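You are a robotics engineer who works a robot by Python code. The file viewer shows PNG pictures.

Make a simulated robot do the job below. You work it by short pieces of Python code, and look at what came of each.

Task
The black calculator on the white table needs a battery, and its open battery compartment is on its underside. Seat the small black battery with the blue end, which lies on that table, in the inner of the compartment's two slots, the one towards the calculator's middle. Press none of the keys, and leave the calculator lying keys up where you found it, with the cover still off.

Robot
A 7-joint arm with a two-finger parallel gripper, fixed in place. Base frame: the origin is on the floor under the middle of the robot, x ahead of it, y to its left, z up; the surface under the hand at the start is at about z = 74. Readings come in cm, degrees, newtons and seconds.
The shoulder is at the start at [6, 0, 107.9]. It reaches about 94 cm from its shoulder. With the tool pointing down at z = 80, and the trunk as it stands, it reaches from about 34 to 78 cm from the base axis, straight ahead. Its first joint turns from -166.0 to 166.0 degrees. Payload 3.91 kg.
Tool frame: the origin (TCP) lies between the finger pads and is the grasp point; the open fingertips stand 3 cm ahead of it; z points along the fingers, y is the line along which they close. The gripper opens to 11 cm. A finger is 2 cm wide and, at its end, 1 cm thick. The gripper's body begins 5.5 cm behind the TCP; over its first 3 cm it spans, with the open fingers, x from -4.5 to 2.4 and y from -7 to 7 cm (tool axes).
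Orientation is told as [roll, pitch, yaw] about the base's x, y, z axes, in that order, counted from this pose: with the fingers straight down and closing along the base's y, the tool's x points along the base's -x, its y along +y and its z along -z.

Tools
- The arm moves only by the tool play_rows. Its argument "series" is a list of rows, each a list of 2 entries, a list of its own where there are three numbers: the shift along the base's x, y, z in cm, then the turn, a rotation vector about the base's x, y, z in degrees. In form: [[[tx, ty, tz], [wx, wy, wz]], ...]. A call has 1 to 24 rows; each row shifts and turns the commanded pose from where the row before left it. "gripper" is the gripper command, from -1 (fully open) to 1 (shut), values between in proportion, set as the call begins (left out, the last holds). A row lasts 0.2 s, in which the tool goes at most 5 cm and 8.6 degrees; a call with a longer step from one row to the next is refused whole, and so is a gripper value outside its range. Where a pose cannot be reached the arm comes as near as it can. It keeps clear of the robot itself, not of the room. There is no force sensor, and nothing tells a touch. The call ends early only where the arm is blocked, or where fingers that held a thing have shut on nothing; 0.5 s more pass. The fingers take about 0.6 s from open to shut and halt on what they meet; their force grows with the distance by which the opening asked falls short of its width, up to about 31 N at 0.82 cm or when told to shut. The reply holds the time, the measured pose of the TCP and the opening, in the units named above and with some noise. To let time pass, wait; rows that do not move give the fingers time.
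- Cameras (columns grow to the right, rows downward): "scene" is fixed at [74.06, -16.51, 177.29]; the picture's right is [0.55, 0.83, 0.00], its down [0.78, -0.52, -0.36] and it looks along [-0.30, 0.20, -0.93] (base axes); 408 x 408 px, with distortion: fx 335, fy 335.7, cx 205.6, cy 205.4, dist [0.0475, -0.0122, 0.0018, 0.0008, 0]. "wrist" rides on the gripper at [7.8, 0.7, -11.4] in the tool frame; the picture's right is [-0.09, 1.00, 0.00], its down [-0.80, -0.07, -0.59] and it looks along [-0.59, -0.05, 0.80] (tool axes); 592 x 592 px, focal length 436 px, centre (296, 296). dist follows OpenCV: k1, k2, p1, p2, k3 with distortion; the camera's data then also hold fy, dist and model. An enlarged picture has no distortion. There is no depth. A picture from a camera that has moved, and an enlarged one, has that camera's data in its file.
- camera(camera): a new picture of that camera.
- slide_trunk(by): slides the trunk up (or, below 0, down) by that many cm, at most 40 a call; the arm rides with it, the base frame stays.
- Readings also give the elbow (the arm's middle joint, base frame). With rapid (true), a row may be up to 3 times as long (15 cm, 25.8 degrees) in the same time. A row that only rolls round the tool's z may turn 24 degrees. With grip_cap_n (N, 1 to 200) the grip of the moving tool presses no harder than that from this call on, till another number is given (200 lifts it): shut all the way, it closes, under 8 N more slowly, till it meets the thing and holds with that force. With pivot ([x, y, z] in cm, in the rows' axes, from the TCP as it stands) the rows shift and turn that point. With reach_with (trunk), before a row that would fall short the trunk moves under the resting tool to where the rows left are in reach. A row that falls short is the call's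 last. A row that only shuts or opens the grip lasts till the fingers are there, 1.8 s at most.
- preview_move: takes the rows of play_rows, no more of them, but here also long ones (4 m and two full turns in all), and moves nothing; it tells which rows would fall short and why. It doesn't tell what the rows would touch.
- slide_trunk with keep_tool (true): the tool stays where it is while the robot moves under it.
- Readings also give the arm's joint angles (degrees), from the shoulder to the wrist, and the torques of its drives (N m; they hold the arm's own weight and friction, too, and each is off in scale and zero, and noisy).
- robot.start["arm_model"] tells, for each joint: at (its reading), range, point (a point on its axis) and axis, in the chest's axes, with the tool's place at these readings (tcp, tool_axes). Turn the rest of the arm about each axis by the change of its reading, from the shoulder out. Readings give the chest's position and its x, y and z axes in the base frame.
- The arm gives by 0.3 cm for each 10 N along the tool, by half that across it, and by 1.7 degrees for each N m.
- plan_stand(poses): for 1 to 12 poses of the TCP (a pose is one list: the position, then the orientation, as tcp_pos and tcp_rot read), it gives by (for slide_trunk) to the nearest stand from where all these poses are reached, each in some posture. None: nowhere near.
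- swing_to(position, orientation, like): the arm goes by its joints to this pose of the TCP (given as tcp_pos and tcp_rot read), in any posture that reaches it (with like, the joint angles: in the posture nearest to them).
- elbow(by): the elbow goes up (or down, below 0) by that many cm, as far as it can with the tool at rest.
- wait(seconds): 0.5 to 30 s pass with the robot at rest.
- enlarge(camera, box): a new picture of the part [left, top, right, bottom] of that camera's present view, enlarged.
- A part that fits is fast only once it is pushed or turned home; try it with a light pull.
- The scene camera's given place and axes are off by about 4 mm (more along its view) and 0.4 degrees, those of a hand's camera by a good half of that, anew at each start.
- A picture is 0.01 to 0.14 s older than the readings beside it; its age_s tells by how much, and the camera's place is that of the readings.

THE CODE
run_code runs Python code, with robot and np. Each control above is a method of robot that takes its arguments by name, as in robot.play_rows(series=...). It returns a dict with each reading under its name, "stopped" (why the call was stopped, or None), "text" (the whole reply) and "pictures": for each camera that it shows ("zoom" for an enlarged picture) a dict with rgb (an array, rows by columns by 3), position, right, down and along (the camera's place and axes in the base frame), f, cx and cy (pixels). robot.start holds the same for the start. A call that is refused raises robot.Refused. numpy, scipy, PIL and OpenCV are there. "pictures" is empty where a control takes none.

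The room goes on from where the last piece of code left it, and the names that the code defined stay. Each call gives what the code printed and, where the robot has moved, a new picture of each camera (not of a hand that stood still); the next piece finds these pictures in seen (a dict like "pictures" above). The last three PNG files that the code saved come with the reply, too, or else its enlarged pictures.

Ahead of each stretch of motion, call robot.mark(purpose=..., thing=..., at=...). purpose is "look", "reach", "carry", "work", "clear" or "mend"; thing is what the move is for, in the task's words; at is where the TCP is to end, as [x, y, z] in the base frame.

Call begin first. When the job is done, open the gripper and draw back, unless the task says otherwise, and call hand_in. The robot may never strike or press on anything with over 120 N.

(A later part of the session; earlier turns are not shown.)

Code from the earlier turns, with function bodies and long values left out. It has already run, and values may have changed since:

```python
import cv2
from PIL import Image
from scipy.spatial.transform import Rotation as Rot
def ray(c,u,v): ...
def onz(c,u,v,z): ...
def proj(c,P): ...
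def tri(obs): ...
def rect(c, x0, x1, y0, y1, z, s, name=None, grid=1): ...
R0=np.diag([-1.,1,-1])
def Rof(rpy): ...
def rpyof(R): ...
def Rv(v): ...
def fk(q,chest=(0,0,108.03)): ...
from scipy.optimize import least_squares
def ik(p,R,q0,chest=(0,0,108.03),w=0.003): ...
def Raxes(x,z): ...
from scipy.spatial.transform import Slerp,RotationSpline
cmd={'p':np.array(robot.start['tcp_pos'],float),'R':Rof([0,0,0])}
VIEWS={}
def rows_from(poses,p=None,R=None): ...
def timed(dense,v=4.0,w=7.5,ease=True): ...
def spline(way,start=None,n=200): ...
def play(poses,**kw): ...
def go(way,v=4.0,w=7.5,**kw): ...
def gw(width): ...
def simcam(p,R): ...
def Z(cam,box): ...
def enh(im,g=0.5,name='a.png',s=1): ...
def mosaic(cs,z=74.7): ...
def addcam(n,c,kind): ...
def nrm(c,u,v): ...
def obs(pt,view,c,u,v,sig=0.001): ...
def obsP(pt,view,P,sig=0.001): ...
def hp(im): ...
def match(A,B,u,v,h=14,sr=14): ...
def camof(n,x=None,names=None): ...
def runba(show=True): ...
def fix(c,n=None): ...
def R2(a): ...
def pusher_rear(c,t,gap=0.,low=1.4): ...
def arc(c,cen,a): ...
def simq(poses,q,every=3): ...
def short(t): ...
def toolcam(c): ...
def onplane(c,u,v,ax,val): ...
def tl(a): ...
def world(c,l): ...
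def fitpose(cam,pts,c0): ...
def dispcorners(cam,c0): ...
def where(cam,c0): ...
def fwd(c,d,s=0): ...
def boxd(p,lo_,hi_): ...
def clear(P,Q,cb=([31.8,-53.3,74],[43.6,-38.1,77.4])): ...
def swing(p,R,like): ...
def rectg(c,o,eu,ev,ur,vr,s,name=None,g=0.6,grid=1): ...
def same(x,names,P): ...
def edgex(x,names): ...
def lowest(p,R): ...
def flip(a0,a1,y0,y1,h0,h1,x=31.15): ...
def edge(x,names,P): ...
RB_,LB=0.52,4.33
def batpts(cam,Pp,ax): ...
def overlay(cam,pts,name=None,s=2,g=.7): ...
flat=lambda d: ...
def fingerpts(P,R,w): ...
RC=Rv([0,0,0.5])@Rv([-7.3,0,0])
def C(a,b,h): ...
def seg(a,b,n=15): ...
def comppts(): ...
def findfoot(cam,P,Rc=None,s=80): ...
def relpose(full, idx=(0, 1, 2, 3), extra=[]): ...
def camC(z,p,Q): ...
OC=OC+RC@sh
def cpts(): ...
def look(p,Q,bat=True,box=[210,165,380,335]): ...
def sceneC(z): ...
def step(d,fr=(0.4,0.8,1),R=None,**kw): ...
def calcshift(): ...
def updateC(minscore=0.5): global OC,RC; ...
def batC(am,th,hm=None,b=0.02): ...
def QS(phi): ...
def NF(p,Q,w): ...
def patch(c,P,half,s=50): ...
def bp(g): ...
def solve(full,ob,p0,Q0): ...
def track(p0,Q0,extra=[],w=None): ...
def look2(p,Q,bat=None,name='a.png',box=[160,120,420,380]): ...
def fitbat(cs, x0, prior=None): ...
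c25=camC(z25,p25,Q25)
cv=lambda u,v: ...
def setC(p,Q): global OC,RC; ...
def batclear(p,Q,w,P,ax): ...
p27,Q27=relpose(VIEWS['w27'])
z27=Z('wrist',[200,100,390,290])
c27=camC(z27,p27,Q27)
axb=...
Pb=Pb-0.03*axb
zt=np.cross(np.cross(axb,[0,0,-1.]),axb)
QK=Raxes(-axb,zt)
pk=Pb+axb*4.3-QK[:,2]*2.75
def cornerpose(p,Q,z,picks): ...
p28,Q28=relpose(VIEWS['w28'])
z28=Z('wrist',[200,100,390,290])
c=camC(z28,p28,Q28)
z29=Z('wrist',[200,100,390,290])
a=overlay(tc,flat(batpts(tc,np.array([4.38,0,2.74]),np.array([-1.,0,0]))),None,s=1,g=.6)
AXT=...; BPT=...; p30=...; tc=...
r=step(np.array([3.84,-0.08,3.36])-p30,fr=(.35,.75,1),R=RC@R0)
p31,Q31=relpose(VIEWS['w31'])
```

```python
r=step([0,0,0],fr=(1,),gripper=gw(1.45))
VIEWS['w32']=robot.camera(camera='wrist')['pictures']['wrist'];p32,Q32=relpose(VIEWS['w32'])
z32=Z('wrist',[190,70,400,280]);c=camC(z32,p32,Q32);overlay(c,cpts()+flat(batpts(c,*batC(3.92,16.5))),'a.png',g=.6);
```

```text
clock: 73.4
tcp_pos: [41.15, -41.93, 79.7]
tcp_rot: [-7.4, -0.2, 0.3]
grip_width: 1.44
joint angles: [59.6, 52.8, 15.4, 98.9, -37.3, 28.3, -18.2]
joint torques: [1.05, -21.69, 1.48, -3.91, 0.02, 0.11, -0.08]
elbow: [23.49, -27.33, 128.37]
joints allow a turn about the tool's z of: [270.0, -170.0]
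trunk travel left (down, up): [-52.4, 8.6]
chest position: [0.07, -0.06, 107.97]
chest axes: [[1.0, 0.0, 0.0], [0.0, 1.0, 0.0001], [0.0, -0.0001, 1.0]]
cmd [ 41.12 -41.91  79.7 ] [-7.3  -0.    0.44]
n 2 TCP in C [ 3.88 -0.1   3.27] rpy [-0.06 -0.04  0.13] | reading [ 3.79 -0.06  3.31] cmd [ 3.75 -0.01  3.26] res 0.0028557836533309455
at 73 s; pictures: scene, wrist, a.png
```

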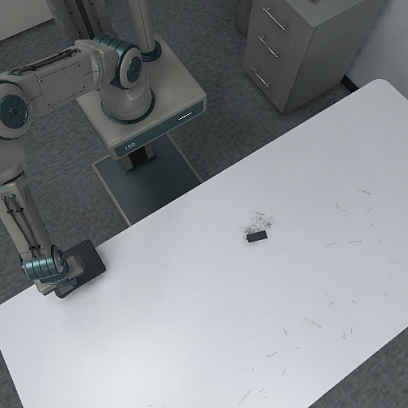

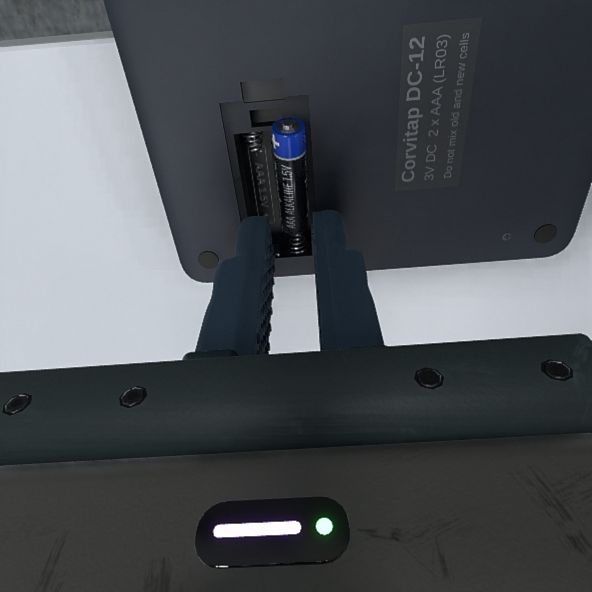

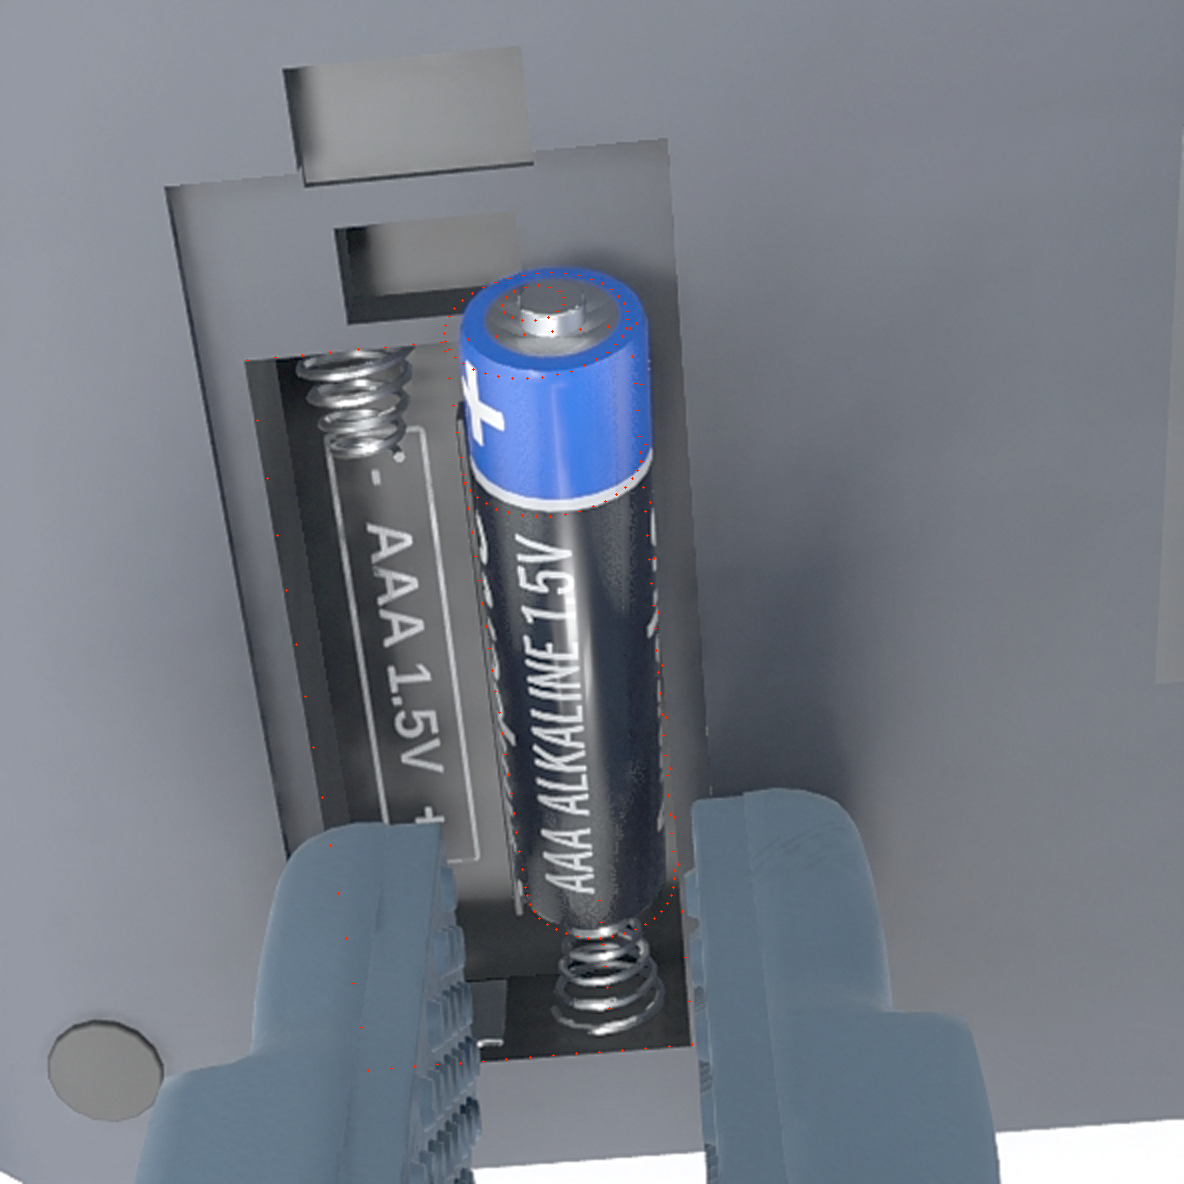

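```python
pre=np.array([3.434,-0.5,2.536]);print(NF(pre,QS(17),7.2))
robot.mark(purpose='reach',thing='the small black battery with the blue end',at=C(*pre).round(1).tolist())
S_=Slerp([0,1],Rot.from_matrix([cmd['R'],RC@QS(17)]))
way=[(C(3.75,-0.03,4.4),S_(0.02).as_matrix()),(C(3.5,-0.3,5.4),S_(0.5).as_matrix()),(C(*(pre+[0,0,1.9])),RC@QS(17))]
poses=timed(spline(way),v=1.2,w=8.3);print(len(poses),robot.preview_move(series=rows_from(poses+[(C(*pre),RC@QS(17))]))['text'])
print([round(min((RC.T@(p+Q@[sx,sy*4.6,3]-OC))[2] for sx in(-1,1) for sy in(-1,1)),2) for p,Q in poses],[batclear(*p,1.45,*batC(3.86,16.9)) for p in poses])
r=play(poses,gripper=gw(7.2),grip_cap_n=200)
p33,Q33=track(pre+[0,0,1.9],QS(17));p33,Q33=track(p33,Q33)
r=step(pre+[0.05,0,0.05]-p33,fr=(.3,.65,.9,1))
p34,Q34=track(pre,Q33);z34,c=look2(p34,Q34,batC(3.86,16.9))
```

```text
(array([-0.89, -0.5 ,  0.72]), array([ 6.  , -0.5 , -1.39]))
14 every row is in reach
[np.float64(0.66), np.float64(1.42), np.float64(1.7), np.float64(1.84), np.float64(1.88), np.float64(1.84), np.float64(1.74), np.float64(1.61), np.float64(1.44), np.float64(1.22), np.float64(0.95), np.float64(0.63), np.float64(0.36), np.float64(0.22)] [0.63, 1.29, 1.64, 1.84, 1.96, 2.0, 2.01, 1.99, 1.94, 1.82, 1.66, 1.48, 1.33, 1.26]
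clock: 76.7
tcp_pos: [40.83, -42.24, 80.95]
tcp_rot: [-17.1, -7.4, -89.7]
grip_width: 7.24
joint angles: [36.5, 55.9, -11.4, 88.9, -11.0, 43.7, 55.7]
joint torques: [1.45, -22.44, -2.35, -4.18, -0.06, 0.41, -0.1]
elbow: [32.28, -20.63, 126.14]
joints allow a turn about the tool's z of: [160.0, -260.0]
trunk travel left (down, up): [-52.4, 8.6]
chest position: [0.03, 0.01, 107.93]
chest axes: [[1.0, 0.0, -0.0001], [0.0, 1.0, 0.0], [0.0001, 0.0, 1.0]]
cmd [ 40.81 -42.25  80.92] [-17.    -7.3  -89.56]
track [0.97, 0.98, 0.95, 0.98, 0.99, 0.98] TCP [ 3.61 -0.58  4.36] rpy [-17.12   0.17 -89.67] res 1.86 N,F (array([-0.74, -0.6 ,  2.56]), array([ 6.18, -0.55,  0.43]))
track [0.98, 0.98, 0.94, 0.97, 0.99, 0.98] TCP [ 3.6  -0.58  4.35] rpy [-17.16   0.14 -89.69] res 0.21 N,F (array([-0.74, -0.6 ,  2.56]), array([ 6.18, -0.55,  0.42]))
clock: 77.7
tcp_pos: [40.72, -42.36, 79.02]
tcp_rot: [-17.1, -7.4, -89.6]
grip_width: 7.24
joint angles: [36.6, 58.0, -11.4, 88.2, -10.9, 42.3, 55.8]
joint torques: [1.22, -22.71, -2.62, -3.96, -0.16, 0.3, -0.13]
elbow: [32.9, -21.06, 124.92]
joints allow a turn about the tool's z of: [160.0, -260.0]
trunk travel left (down, up): [-52.4, 8.6]
chest position: [0.03, 0.0, 107.93]
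chest axes: [[1.0, 0.0, -0.0001], [0.0, 1.0, 0.0001], [0.0001, -0.0001, 1.0]]
cmd [ 40.69 -42.4   79.16] [-17.    -7.3  -89.56]
track [0.98, 0.98, 0.94, 0.98, 0.99, 0.99] TCP [ 3.48 -0.52  2.6 ] rpy [-17.22   0.12 -89.71] res 0.16 N,F (array([-0.86, -0.54,  0.81]), array([ 6.05, -0.5 , -1.34]))
at 78 s; pictures: scene, wrist, a.png
```

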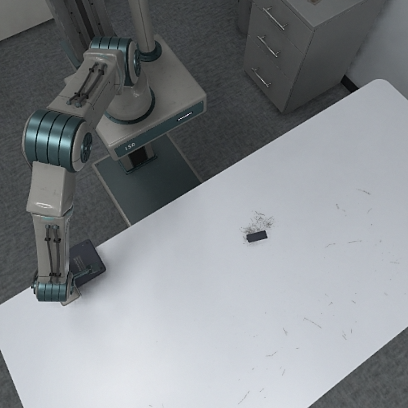

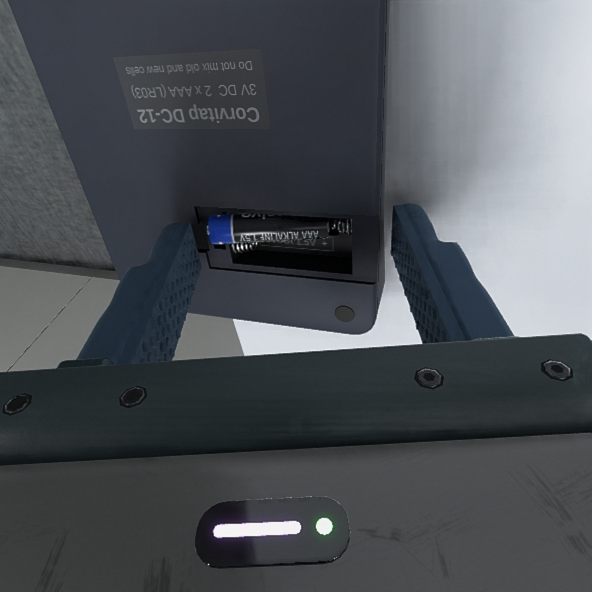

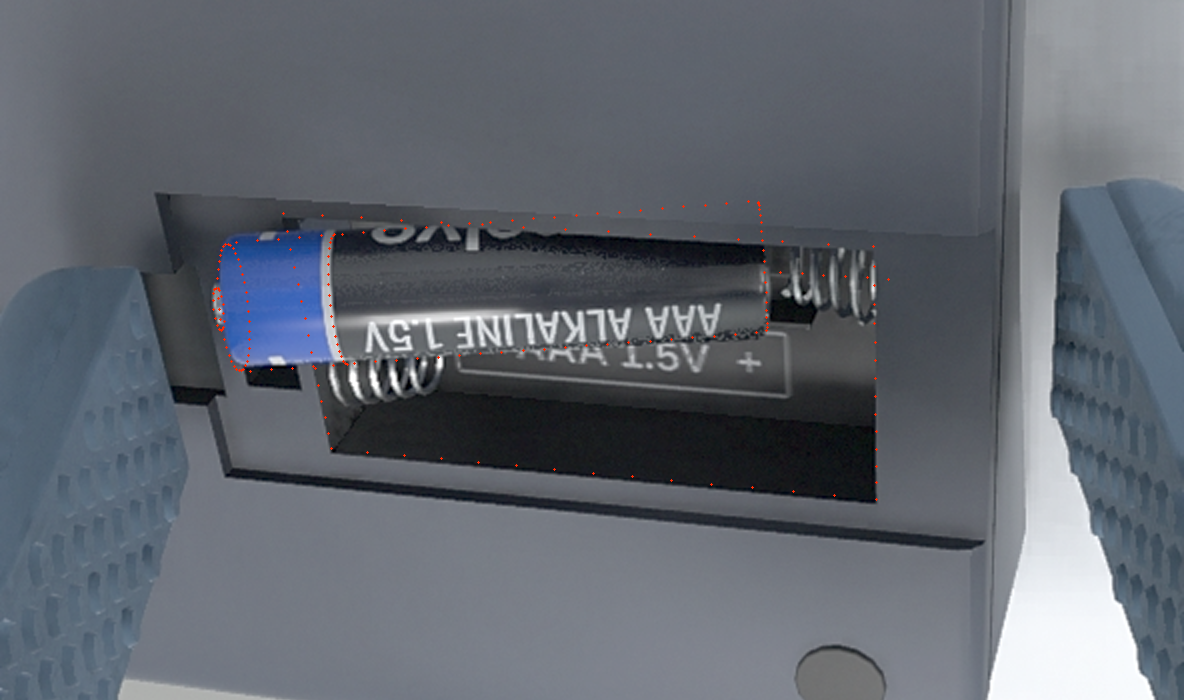

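```python
robot.mark(purpose='work',thing='the small black battery with the blue end',at=C(3.3,-0.5,2.4).round(1).tolist())
r=step([-0.02,0,-0.13],fr=(1,))
r=step([0,0,0],fr=(1,),gripper=gw(6.15),grip_cap_n=6)
p35,Q35=track(p34+[0.15,0,-.13],Q34);z35,c=look2(p35,Q35,batC(4.08,15.8))
def sideview(p,Q,name='b.png'):
    z=Z('wrist',[195,165,375,345]);c=camC(z,p,Q);im=overlay(c,cpts(),None,g=.55);Image.fromarray(im[150:750]).save(name);return z,c
zz35,c35=sideview(p35,Q35)
```

```text
clock: 78.2
tcp_pos: [40.58, -42.42, 78.91]
tcp_rot: [-17.1, -7.4, -89.6]
grip_width: 7.24
joint angles: [36.7, 58.1, -11.4, 88.3, -10.9, 42.1, 55.8]
joint torques: [1.13, -23.22, -2.5, -3.93, -0.22, 0.28, -0.01]
elbow: [33.01, -21.21, 124.79]
joints allow a turn about the tool's z of: [160.0, -260.0]
trunk travel left (down, up): [-52.4, 8.6]
chest position: [0.03, 0.0, 107.93]
chest axes: [[1.0, 0.0, -0.0001], [0.0, 1.0, 0.0001], [0.0001, -0.0001, 1.0]]
cmd [ 40.67 -42.42  79.03] [-17.    -7.3  -89.56]
clock: 79.0
tcp_pos: [40.59, -42.43, 78.91]
tcp_rot: [-17.1, -7.4, -89.6]
grip_width: 6.34
joint angles: [36.8, 58.1, -11.4, 88.3, -10.9, 42.1, 55.8]
joint torques: [1.26, -23.18, -2.69, -4.32, -0.1, 0.21, -0.06]
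elbow: [33.09, -20.94, 124.61]
joints allow a turn about the tool's z of: [160.0, -260.0]
trunk travel left (down, up): [-52.4, 8.6]
chest position: [0.02, 0.01, 107.93]
chest axes: [[1.0, 0.0, 0.0], [0.0, 1.0, 0.0], [0.0, 0.0, 1.0]]
cmd [ 40.67 -42.42  79.03] [-17.    -7.3  -89.56]
track [0.98, 0.97, 0.94, 0.97, 0.99, 0.98] TCP [ 3.67 -0.55  2.43] rpy [-17.2    0.05 -88.59] res 0.55 N,F (array([-0.25, -0.65,  0.5 ]), array([ 5.81, -0.5 , -1.37]))
at 79 s; pictures: scene, wrist, a.png, b.png
```

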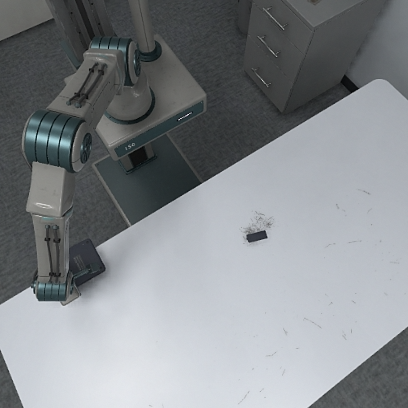

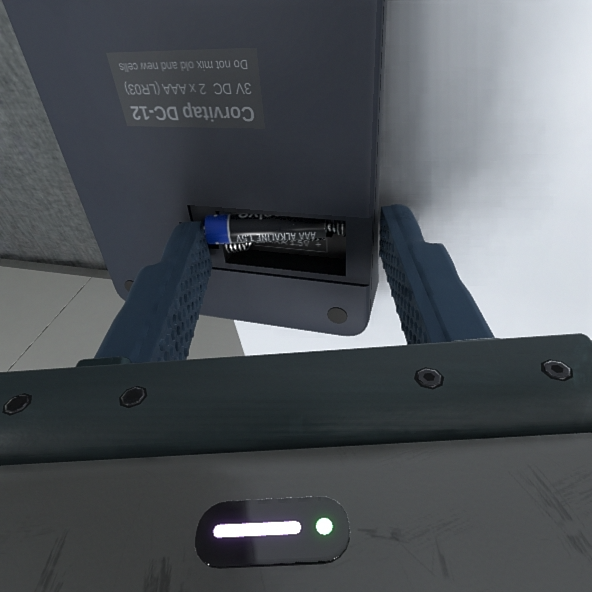

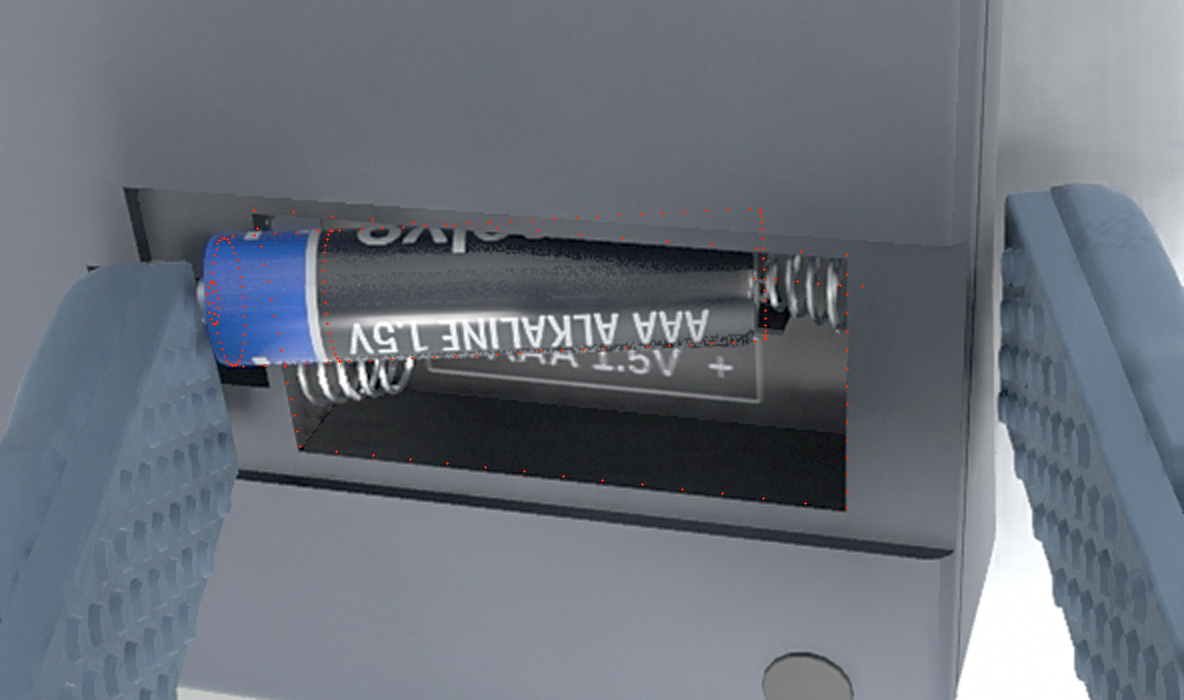

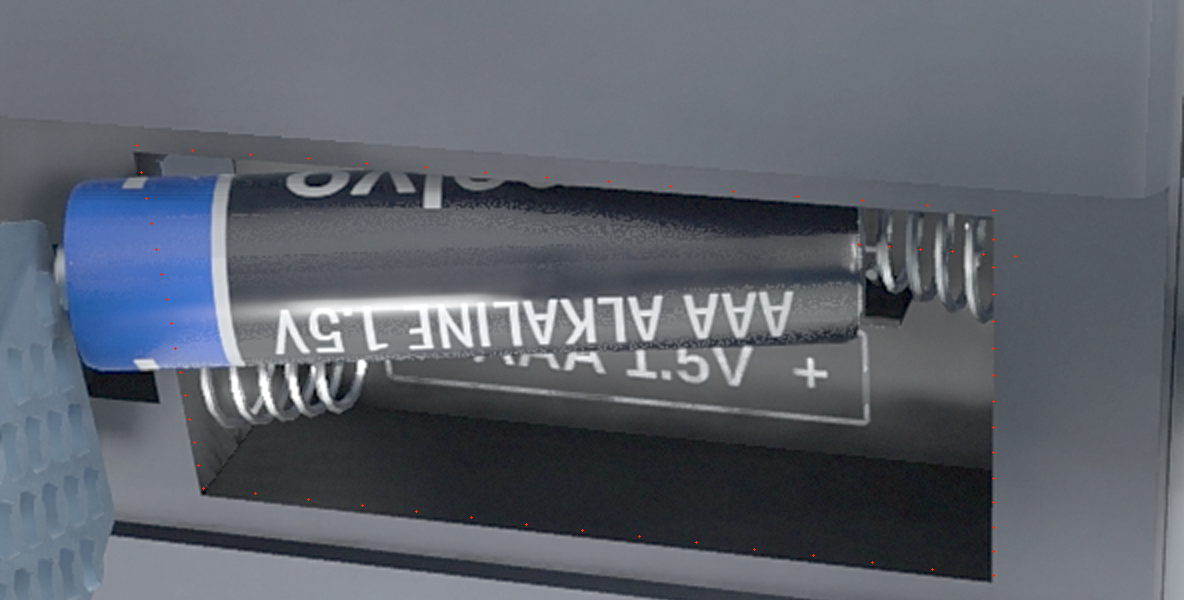

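```python
r=robot.wait(seconds=0.5);print(r['grip_width'],r['joint torques'])
p36,Q36=track(p35,Q35);zz36,c36=sideview(p36,Q36)
```

```text
6.12 [1.5, -22.63, -2.05, -4.07, -0.18, 0.48, -0.11]
track [0.98, 0.98, 0.94, 0.97, 0.99, 0.98] TCP [ 3.67 -0.55  2.43] rpy [-17.18  -0.01 -88.55] res 0.44 N,F (array([-0.14, -0.64,  0.47]), array([ 5.7 , -0.5 , -1.34]))
at 80 s; pictures: scene, wrist, b.png
```

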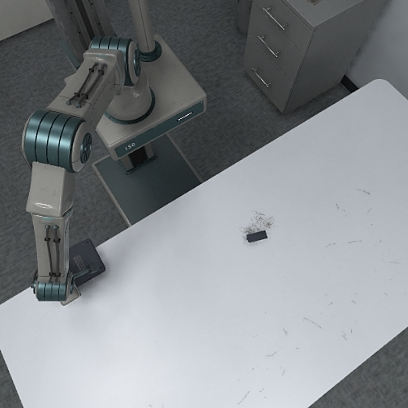

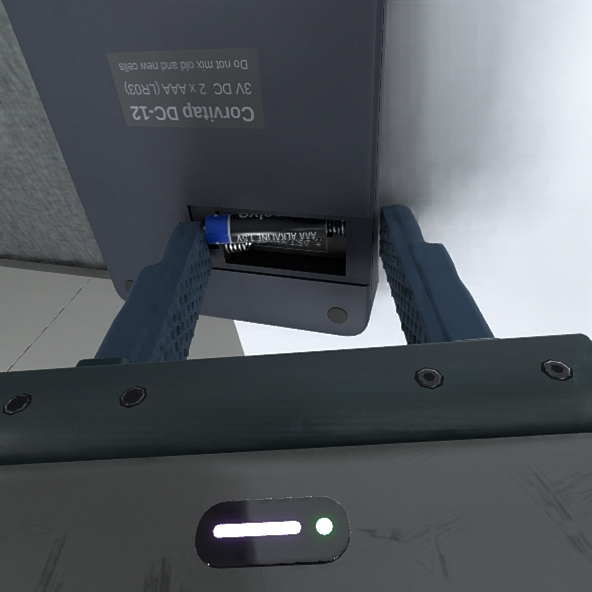

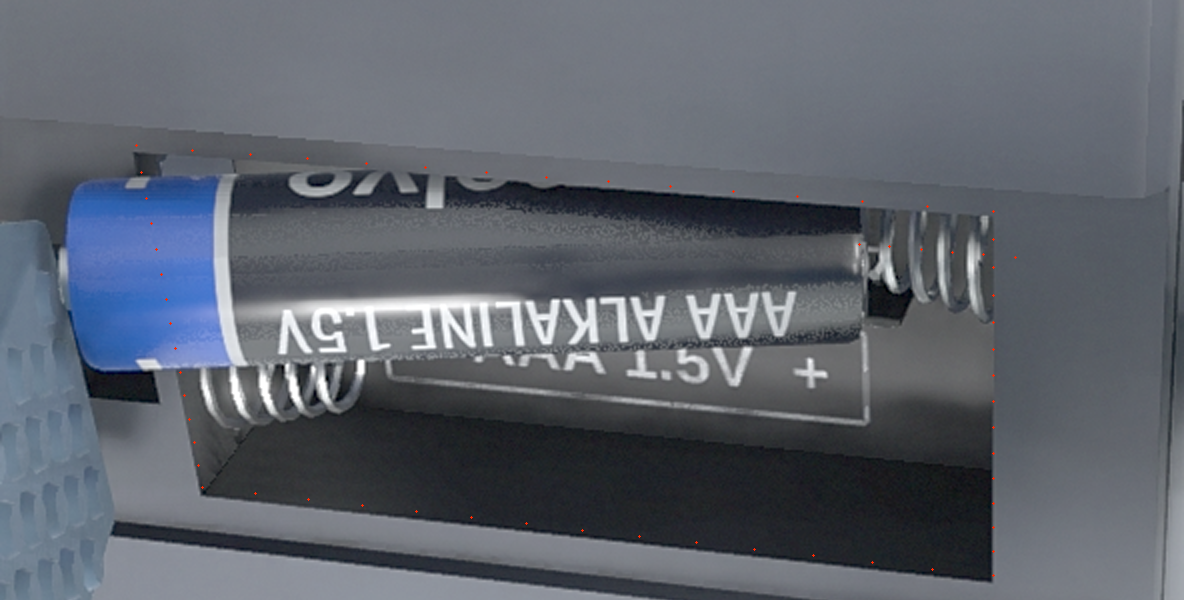

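```python
r=step([0,0,0.08],fr=(1,1),gripper=gw(5.83))
p37,Q37=track(p36+[.16,0,.05],Q36);zz37,c37=sideview(p37,Q37)
z37,c=look2(p37,Q37,batC(4.33,15.5))
```

```text
clock: 80.1
tcp_pos: [40.7, -42.39, 78.93]
tcp_rot: [-17.0, -7.4, -89.4]
grip_width: 5.97
joint angles: [36.7, 58.0, -11.4, 88.4, -10.9, 42.1, 55.8]
joint torques: [0.61, -23.56, -2.58, -4.2, -0.21, 0.41, -0.07]
elbow: [32.97, -21.04, 124.96]
joints allow a turn about the tool's z of: [160.0, -260.0]
trunk travel left (down, up): [-52.4, 8.6]
chest position: [0.03, 0.0, 107.93]
chest axes: [[1.0, 0.0, -0.0001], [0.0, 1.0, 0.0001], [0.0001, -0.0001, 1.0]]
cmd [ 40.67 -42.41  79.11] [-17.    -7.3  -89.56]
track [0.98, 0.98, 0.94, 0.97, 0.99, 0.99] TCP [ 3.88 -0.54  2.42] rpy [-17.54   0.09 -88.68] res 0.21 N,F (array([ 0.13, -0.62,  0.46]), array([ 5.82, -0.49, -1.34]))
at 80 s; pictures: scene, wrist, b.png, a.png
```

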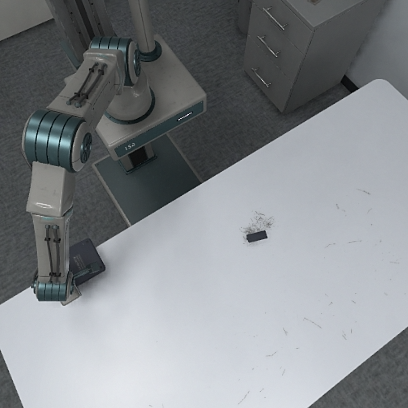

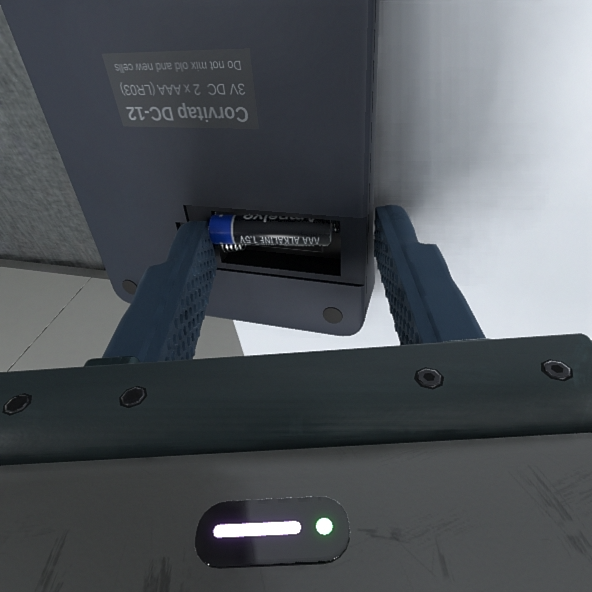

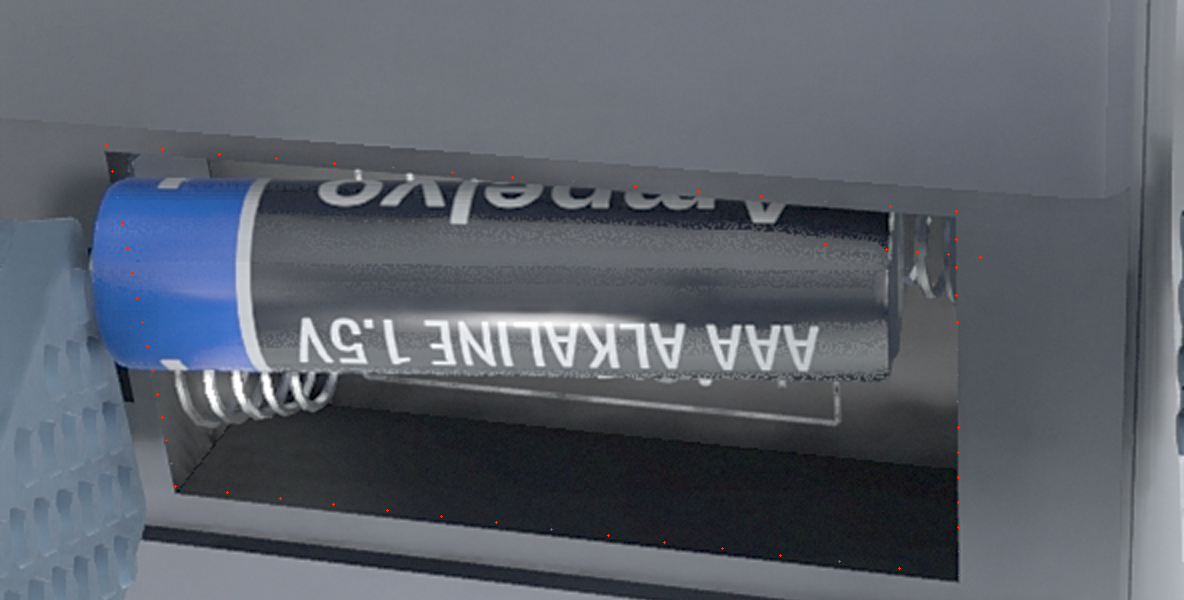

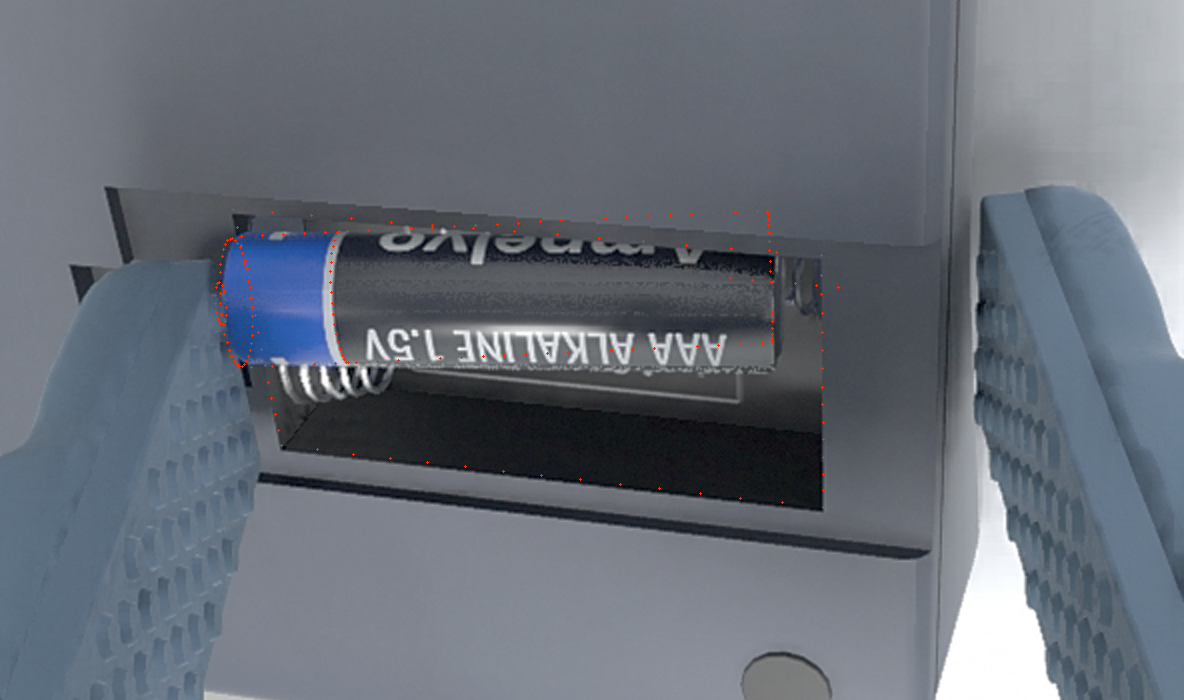

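```python
p38,Q38=track(p37,Q37,w=5.82);zz38,c38=sideview(p38,Q38)
za=Z('wrist',[285,185,383,283]);zb_=Z('wrist',[170,185,268,283])
enh(za['rgb'][100:500,100:500],.5,'a.png',3);enh(zb_['rgb'][80:480,100:500],.5,'c.png',3)
```

```text
track [0.98, 0.98, 0.94, 0.97, 0.99, 0.99] TCP [ 3.89 -0.54  2.42] rpy [-17.63   0.13 -88.69] res 0.23 N,F (array([ 0.21, -0.62,  0.45]), array([ 5.75, -0.49, -1.32]))
at 80 s; pictures: b.png, a.png, c.png
```

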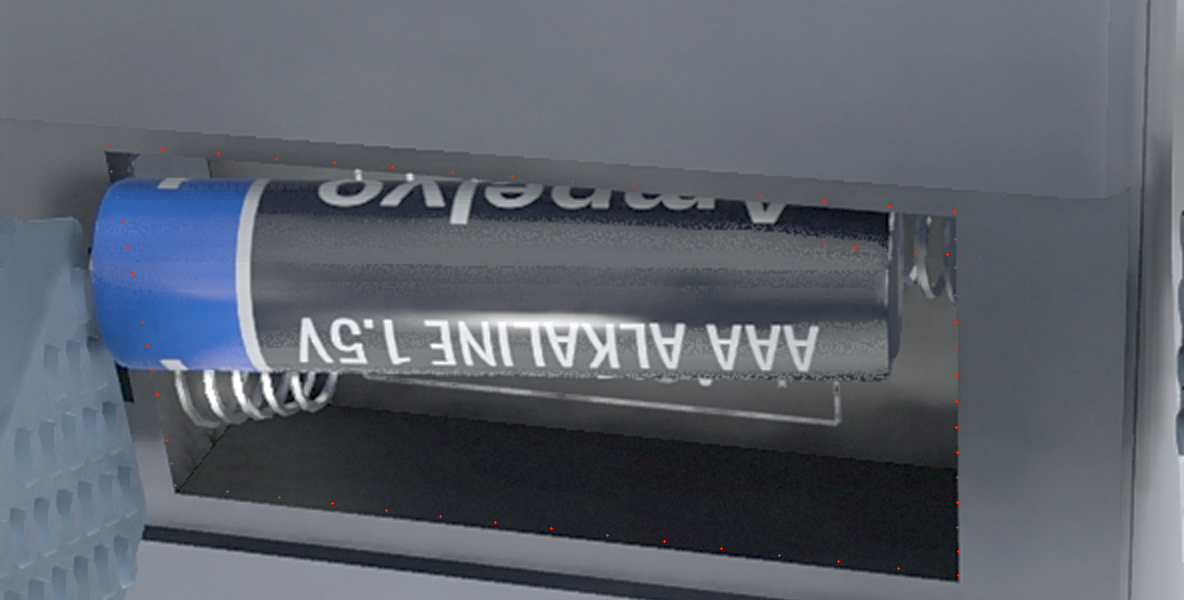

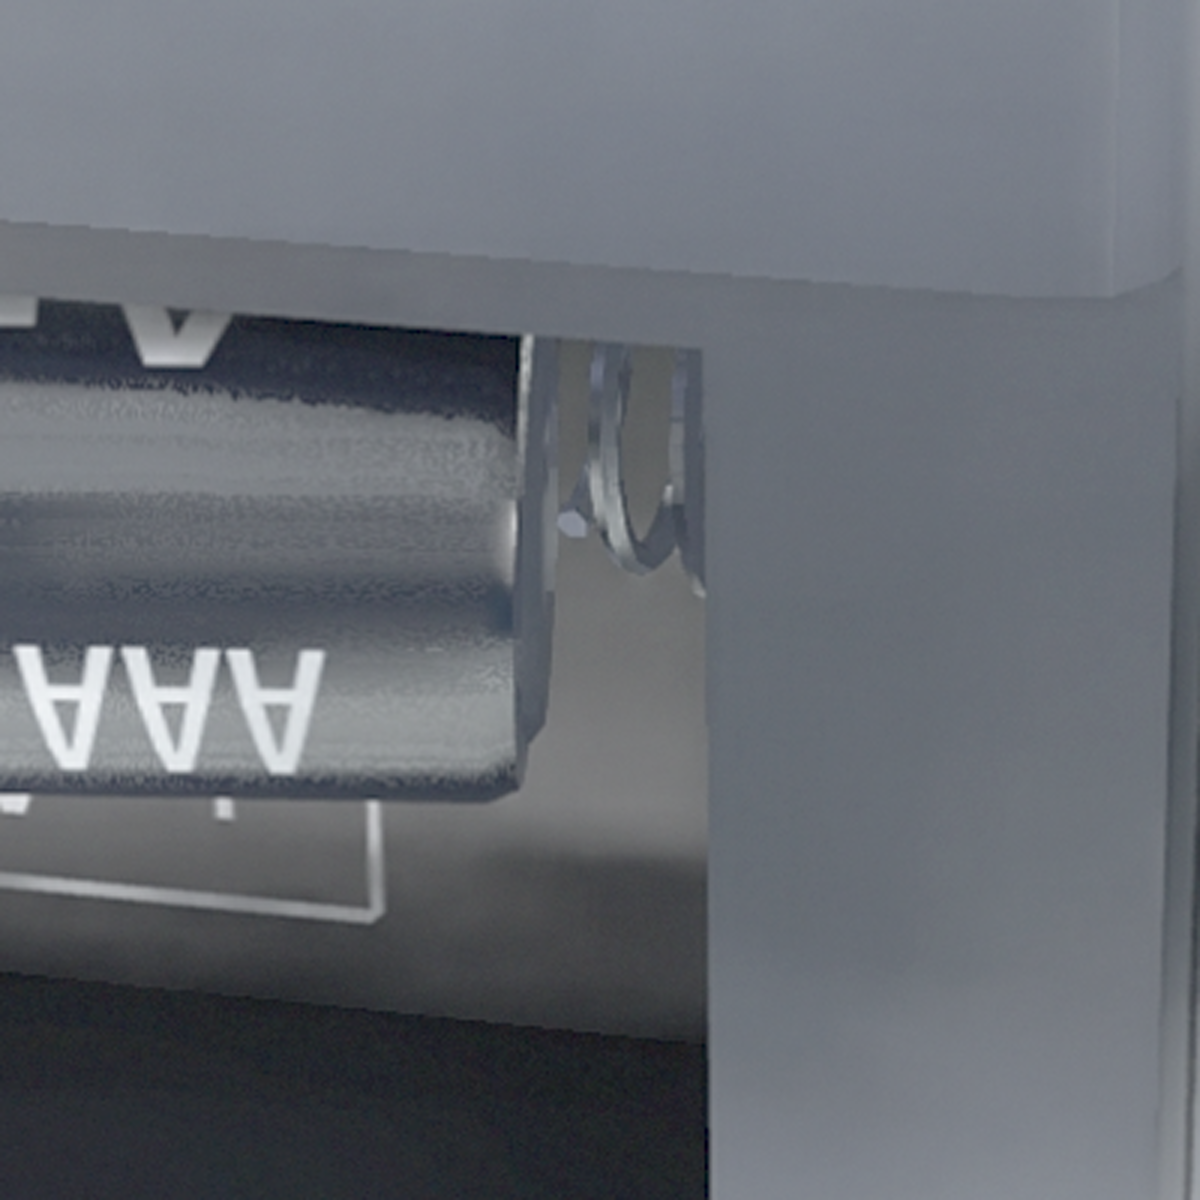

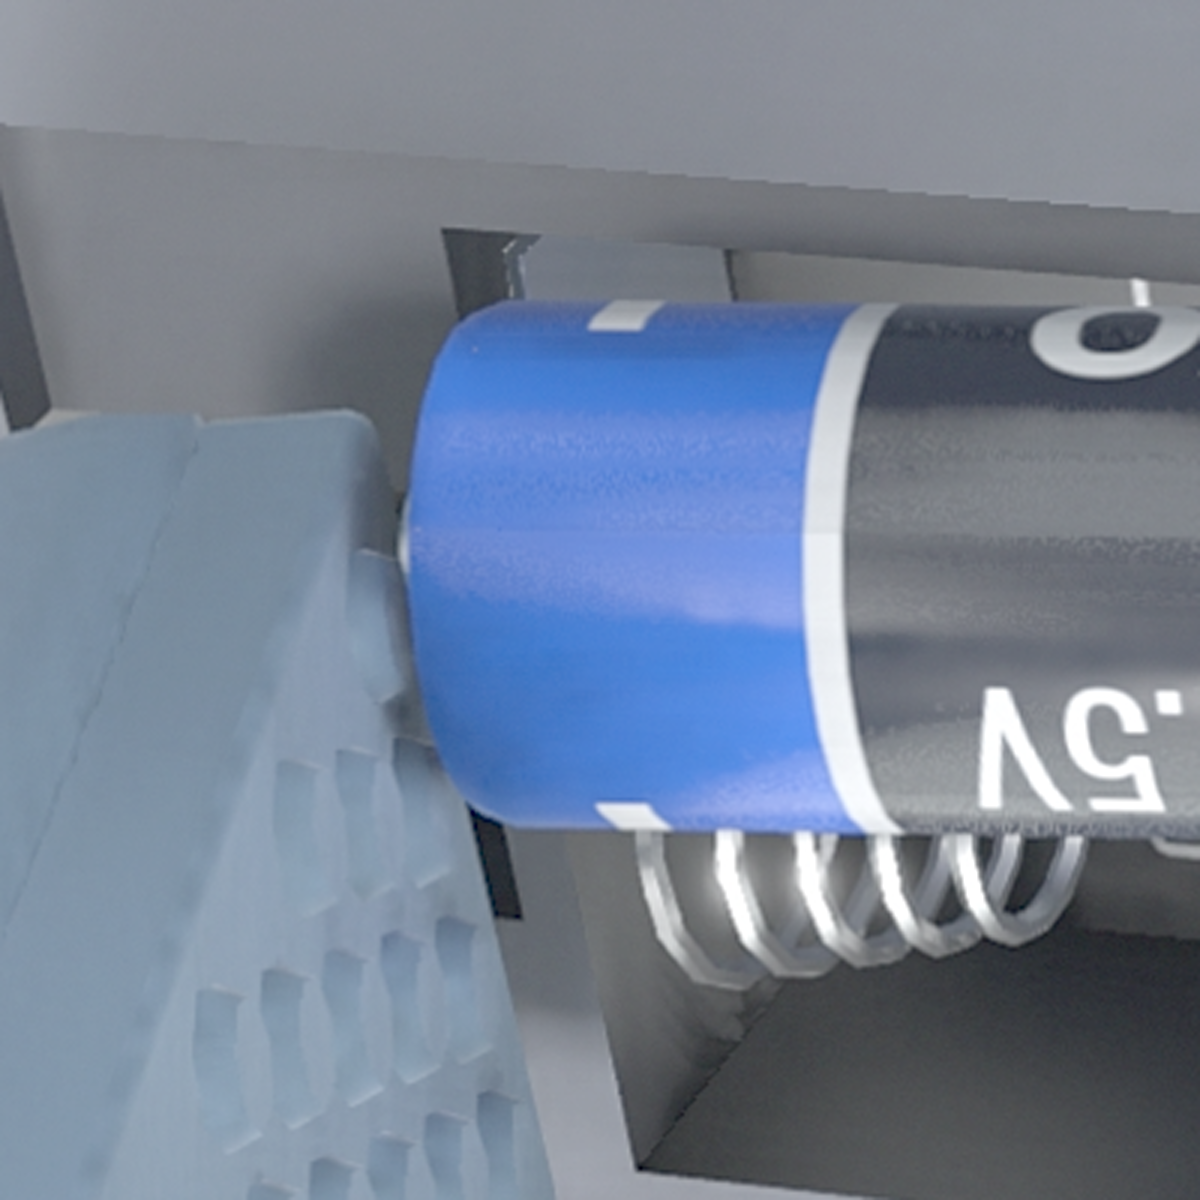

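```python
def frame(P,ax,roll=0):
    ax=ax/np.linalg.norm(ax);e2=np.cross([0,0,1.],ax);e2/=np.linalg.norm(e2);return Rv(ax*roll)@np.stack([ax,e2,np.cross(ax,e2)],1)
def projN(c,P):
    q=P-c['position'];d=q@c['along'];return c['cx']+c['f']*(q@c['right'])/d,c['cy']+c['f']*(q@c['down'])/d
from scipy.ndimage import map_coordinates
def unwrap(c,P,ax,roll=0,S=np.arange(0.3,4.1,0.012),A=np.radians(np.arange(-50,95,1.5))):
    F=frame(P,ax,roll);s,a=np.meshgrid(S,A);L=np.stack([s,0.515*np.sin(a),0.515*np.cos(a)],-1);u,v=projN(c,P+L@F.T)
    return map_coordinates(cv2.GaussianBlur(c['rgb'].min(2).astype('f4'),(0,0),0.8),[v,u],order=1)
def un(x):
    th,ps=np.radians(x[3:5]);return np.array(x[:3]),np.array([np.cos(th)*np.cos(ps),np.cos(th)*np.sin(ps),-np.sin(th)]),x[5]
sv=lambda u,v:(u/2,(v+150)/2)
# reference pose: lying on the floor and on the rim
def pri(P,ax):
    M=P+ax*LB;t=np.arcsin(-ax[2]);return [M[2]-(-1.12+RB_*np.cos(t)),(P[2]+P[0]*np.tan(t))*np.cos(t)-RB_-0.01,M[0]-4.02]
P36,ax36=fitbat([(c36,dict(sil=[sv(110,178),sv(300,173),sv(130,371),sv(850,342)]))],[-.13,.1,.58,-.28,0],pri)
ref=unwrap(c36,P36,ax36)
Sg,Ag=np.meshgrid(np.arange(0.3,4.1,0.012),np.arange(-50,95,1.5))
hpx=lambda g:g-cv2.blur(g,(25,1))
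mask=((abs(Sg-0.88)<0.15)|((Ag<12)&(Sg>1.1))|((Sg<0.6))|((Sg>1.1)&(Sg<2.0)))
def fitphoto(c,x0):
    f=lambda x:(hpx(unwrap(c,*un(x)))-hpx(ref))[mask]
    best=min([least_squares(f,np.array(x0)+d,x_scale=[.02,.02,.02,.3,.3,2],loss='soft_l1',f_scale=10,diff_step=None,jac='3-point') for d in ([0]*6,[0,0,0,2,-1,0],[0,0,0,-2,1,0])],key=lambda s:s.cost)
    P,ax,_=un(best.x);print('P',P,'M',P+ax*LB,'tilt,yaw,roll',best.x[3:],'cost',round(best.cost));return best.x
x38=fitphoto(c38,[0.15,0.1,0.58,11,-2,0])
x34=fitphoto(camC(z34,p34,Q34),[-0.28,0.1,0.64,16.9,-2,0])
Image.fromarray(np.vstack([ref,unwrap(c38,*un(x38))]).clip(0,255).astype('u1')).resize((951,582)).save('a.png')
print(onplane(c36,*sv(875,274),1,-.17),onplane(c38,*sv(911,279),1,-.17),onplane(camC(z34,p34,Q34),786/2,493/2,1,-.17))
overlay(c38,flat(batpts(c38,*un(x38)[:2])),'b.png',g=.55);
```

```text
P [-0.14  0.05  0.59] M [ 4.02 -0.04 -0.62] elev,yaw [-16.28  -1.16] res 0.011942044625273707
P [0.25 0.08 0.58] M [ 4.51  0.01 -0.2 ] tilt,yaw,roll [10.31 -0.97  0.47] cost 281102
P [-0.27  0.08  0.63] M [ 3.87 -0.04 -0.63] tilt,yaw,roll [16.95 -1.74  0.43] cost 544147
[ 4.09 -0.17 -0.56] [ 4.49 -0.17 -0.58] [ 4.05 -0.17 -0.55]
at 80 s; pictures: a.png, b.png
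```

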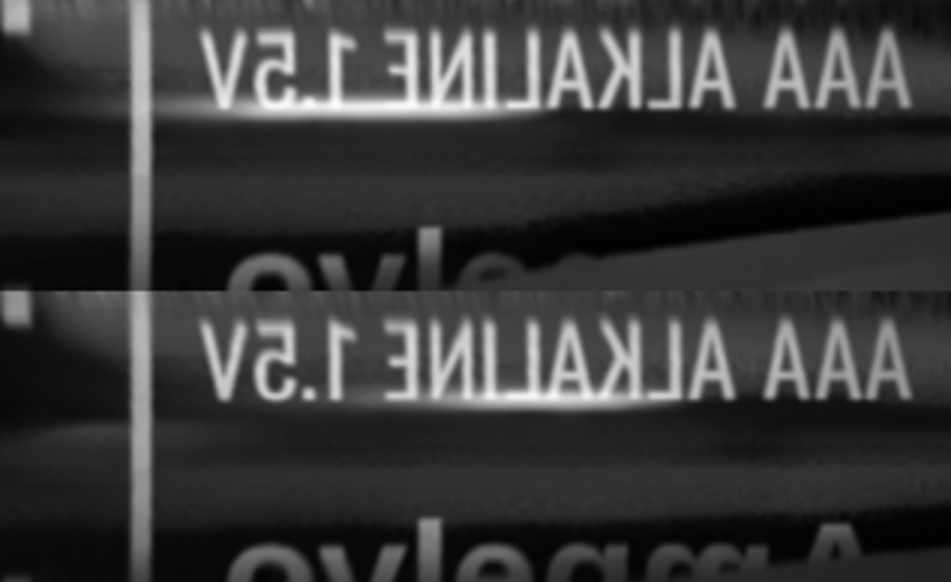

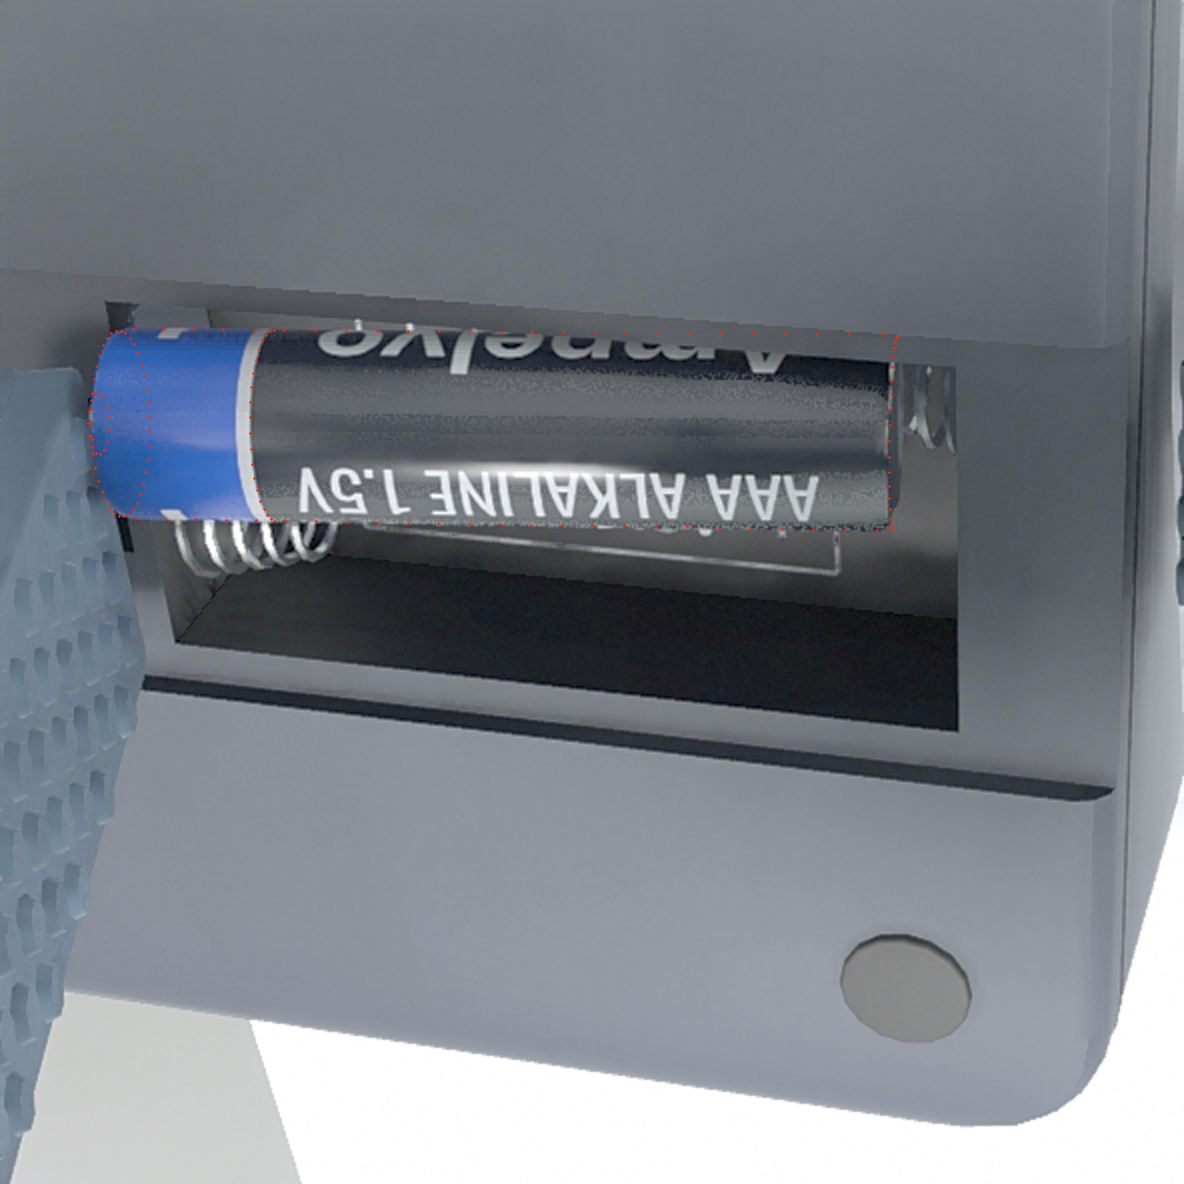

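```python
def rock(dphi,dv,p,Q,w,fr=(.5,1)):
    Fc=NF(p,Q,w)[1];Rr_=Rv([0,dphi,0]);pn=Fc+Rr_@(p-Fc)+np.array(dv)
    return step(pn-p,fr=fr,R=RC@Rr_@RC.T@cmd['R']),pn,Rr_@Q
tc=toolcam(zz38);print('pad corner',onplane(tc,*sv(78,220),0,0.95))
r,pn,Qn=rock(-1.8,[0,0,-0.04],p38,Q38,5.85)
p39,Q39=track(pn,Qn);zz39,c39=sideview(p39,Q39);x39=fitphoto(c39,x38+[-0.05,0,-0.2,-2.5,0,0])
```

```text
pad corner [ 0.95 -3.09  3.05]
clock: 80.8
tcp_pos: [40.51, -42.36, 78.86]
tcp_rot: [-15.4, -7.5, -89.7]
grip_width: 5.94
joint angles: [37.4, 57.4, -11.0, 89.7, -10.5, 40.1, 55.3]
joint torques: [1.6, -23.49, -2.46, -4.45, -0.07, 0.25, -0.12]
elbow: [32.6, -21.29, 125.49]
joints allow a turn about the tool's z of: [160.0, -260.0]
trunk travel left (down, up): [-52.4, 8.6]
chest position: [0.02, 0.0, 107.93]
chest axes: [[1.0, 0.0, 0.0], [0.0, 1.0, 0.0001], [0.0, -0.0001, 1.0]]
cmd [ 40.56 -42.42  79.01] [-15.2   -7.3  -89.56]
track [0.98, 0.98, 0.94, 0.98, 0.99, 0.97] TCP [ 3.77 -0.55  2.38] rpy [-16.05   0.06 -88.63] res 0.77 N,F (array([ 0.09, -0.64,  0.32]), array([ 5.8 , -0.5 , -1.32]))
P [0.19 0.06 0.43] M [ 4.47 -0.   -0.21] tilt,yaw,roll [ 8.61 -0.88  0.5 ] cost 319491
at 81 s; pictures: scene, wrist, b.png
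```

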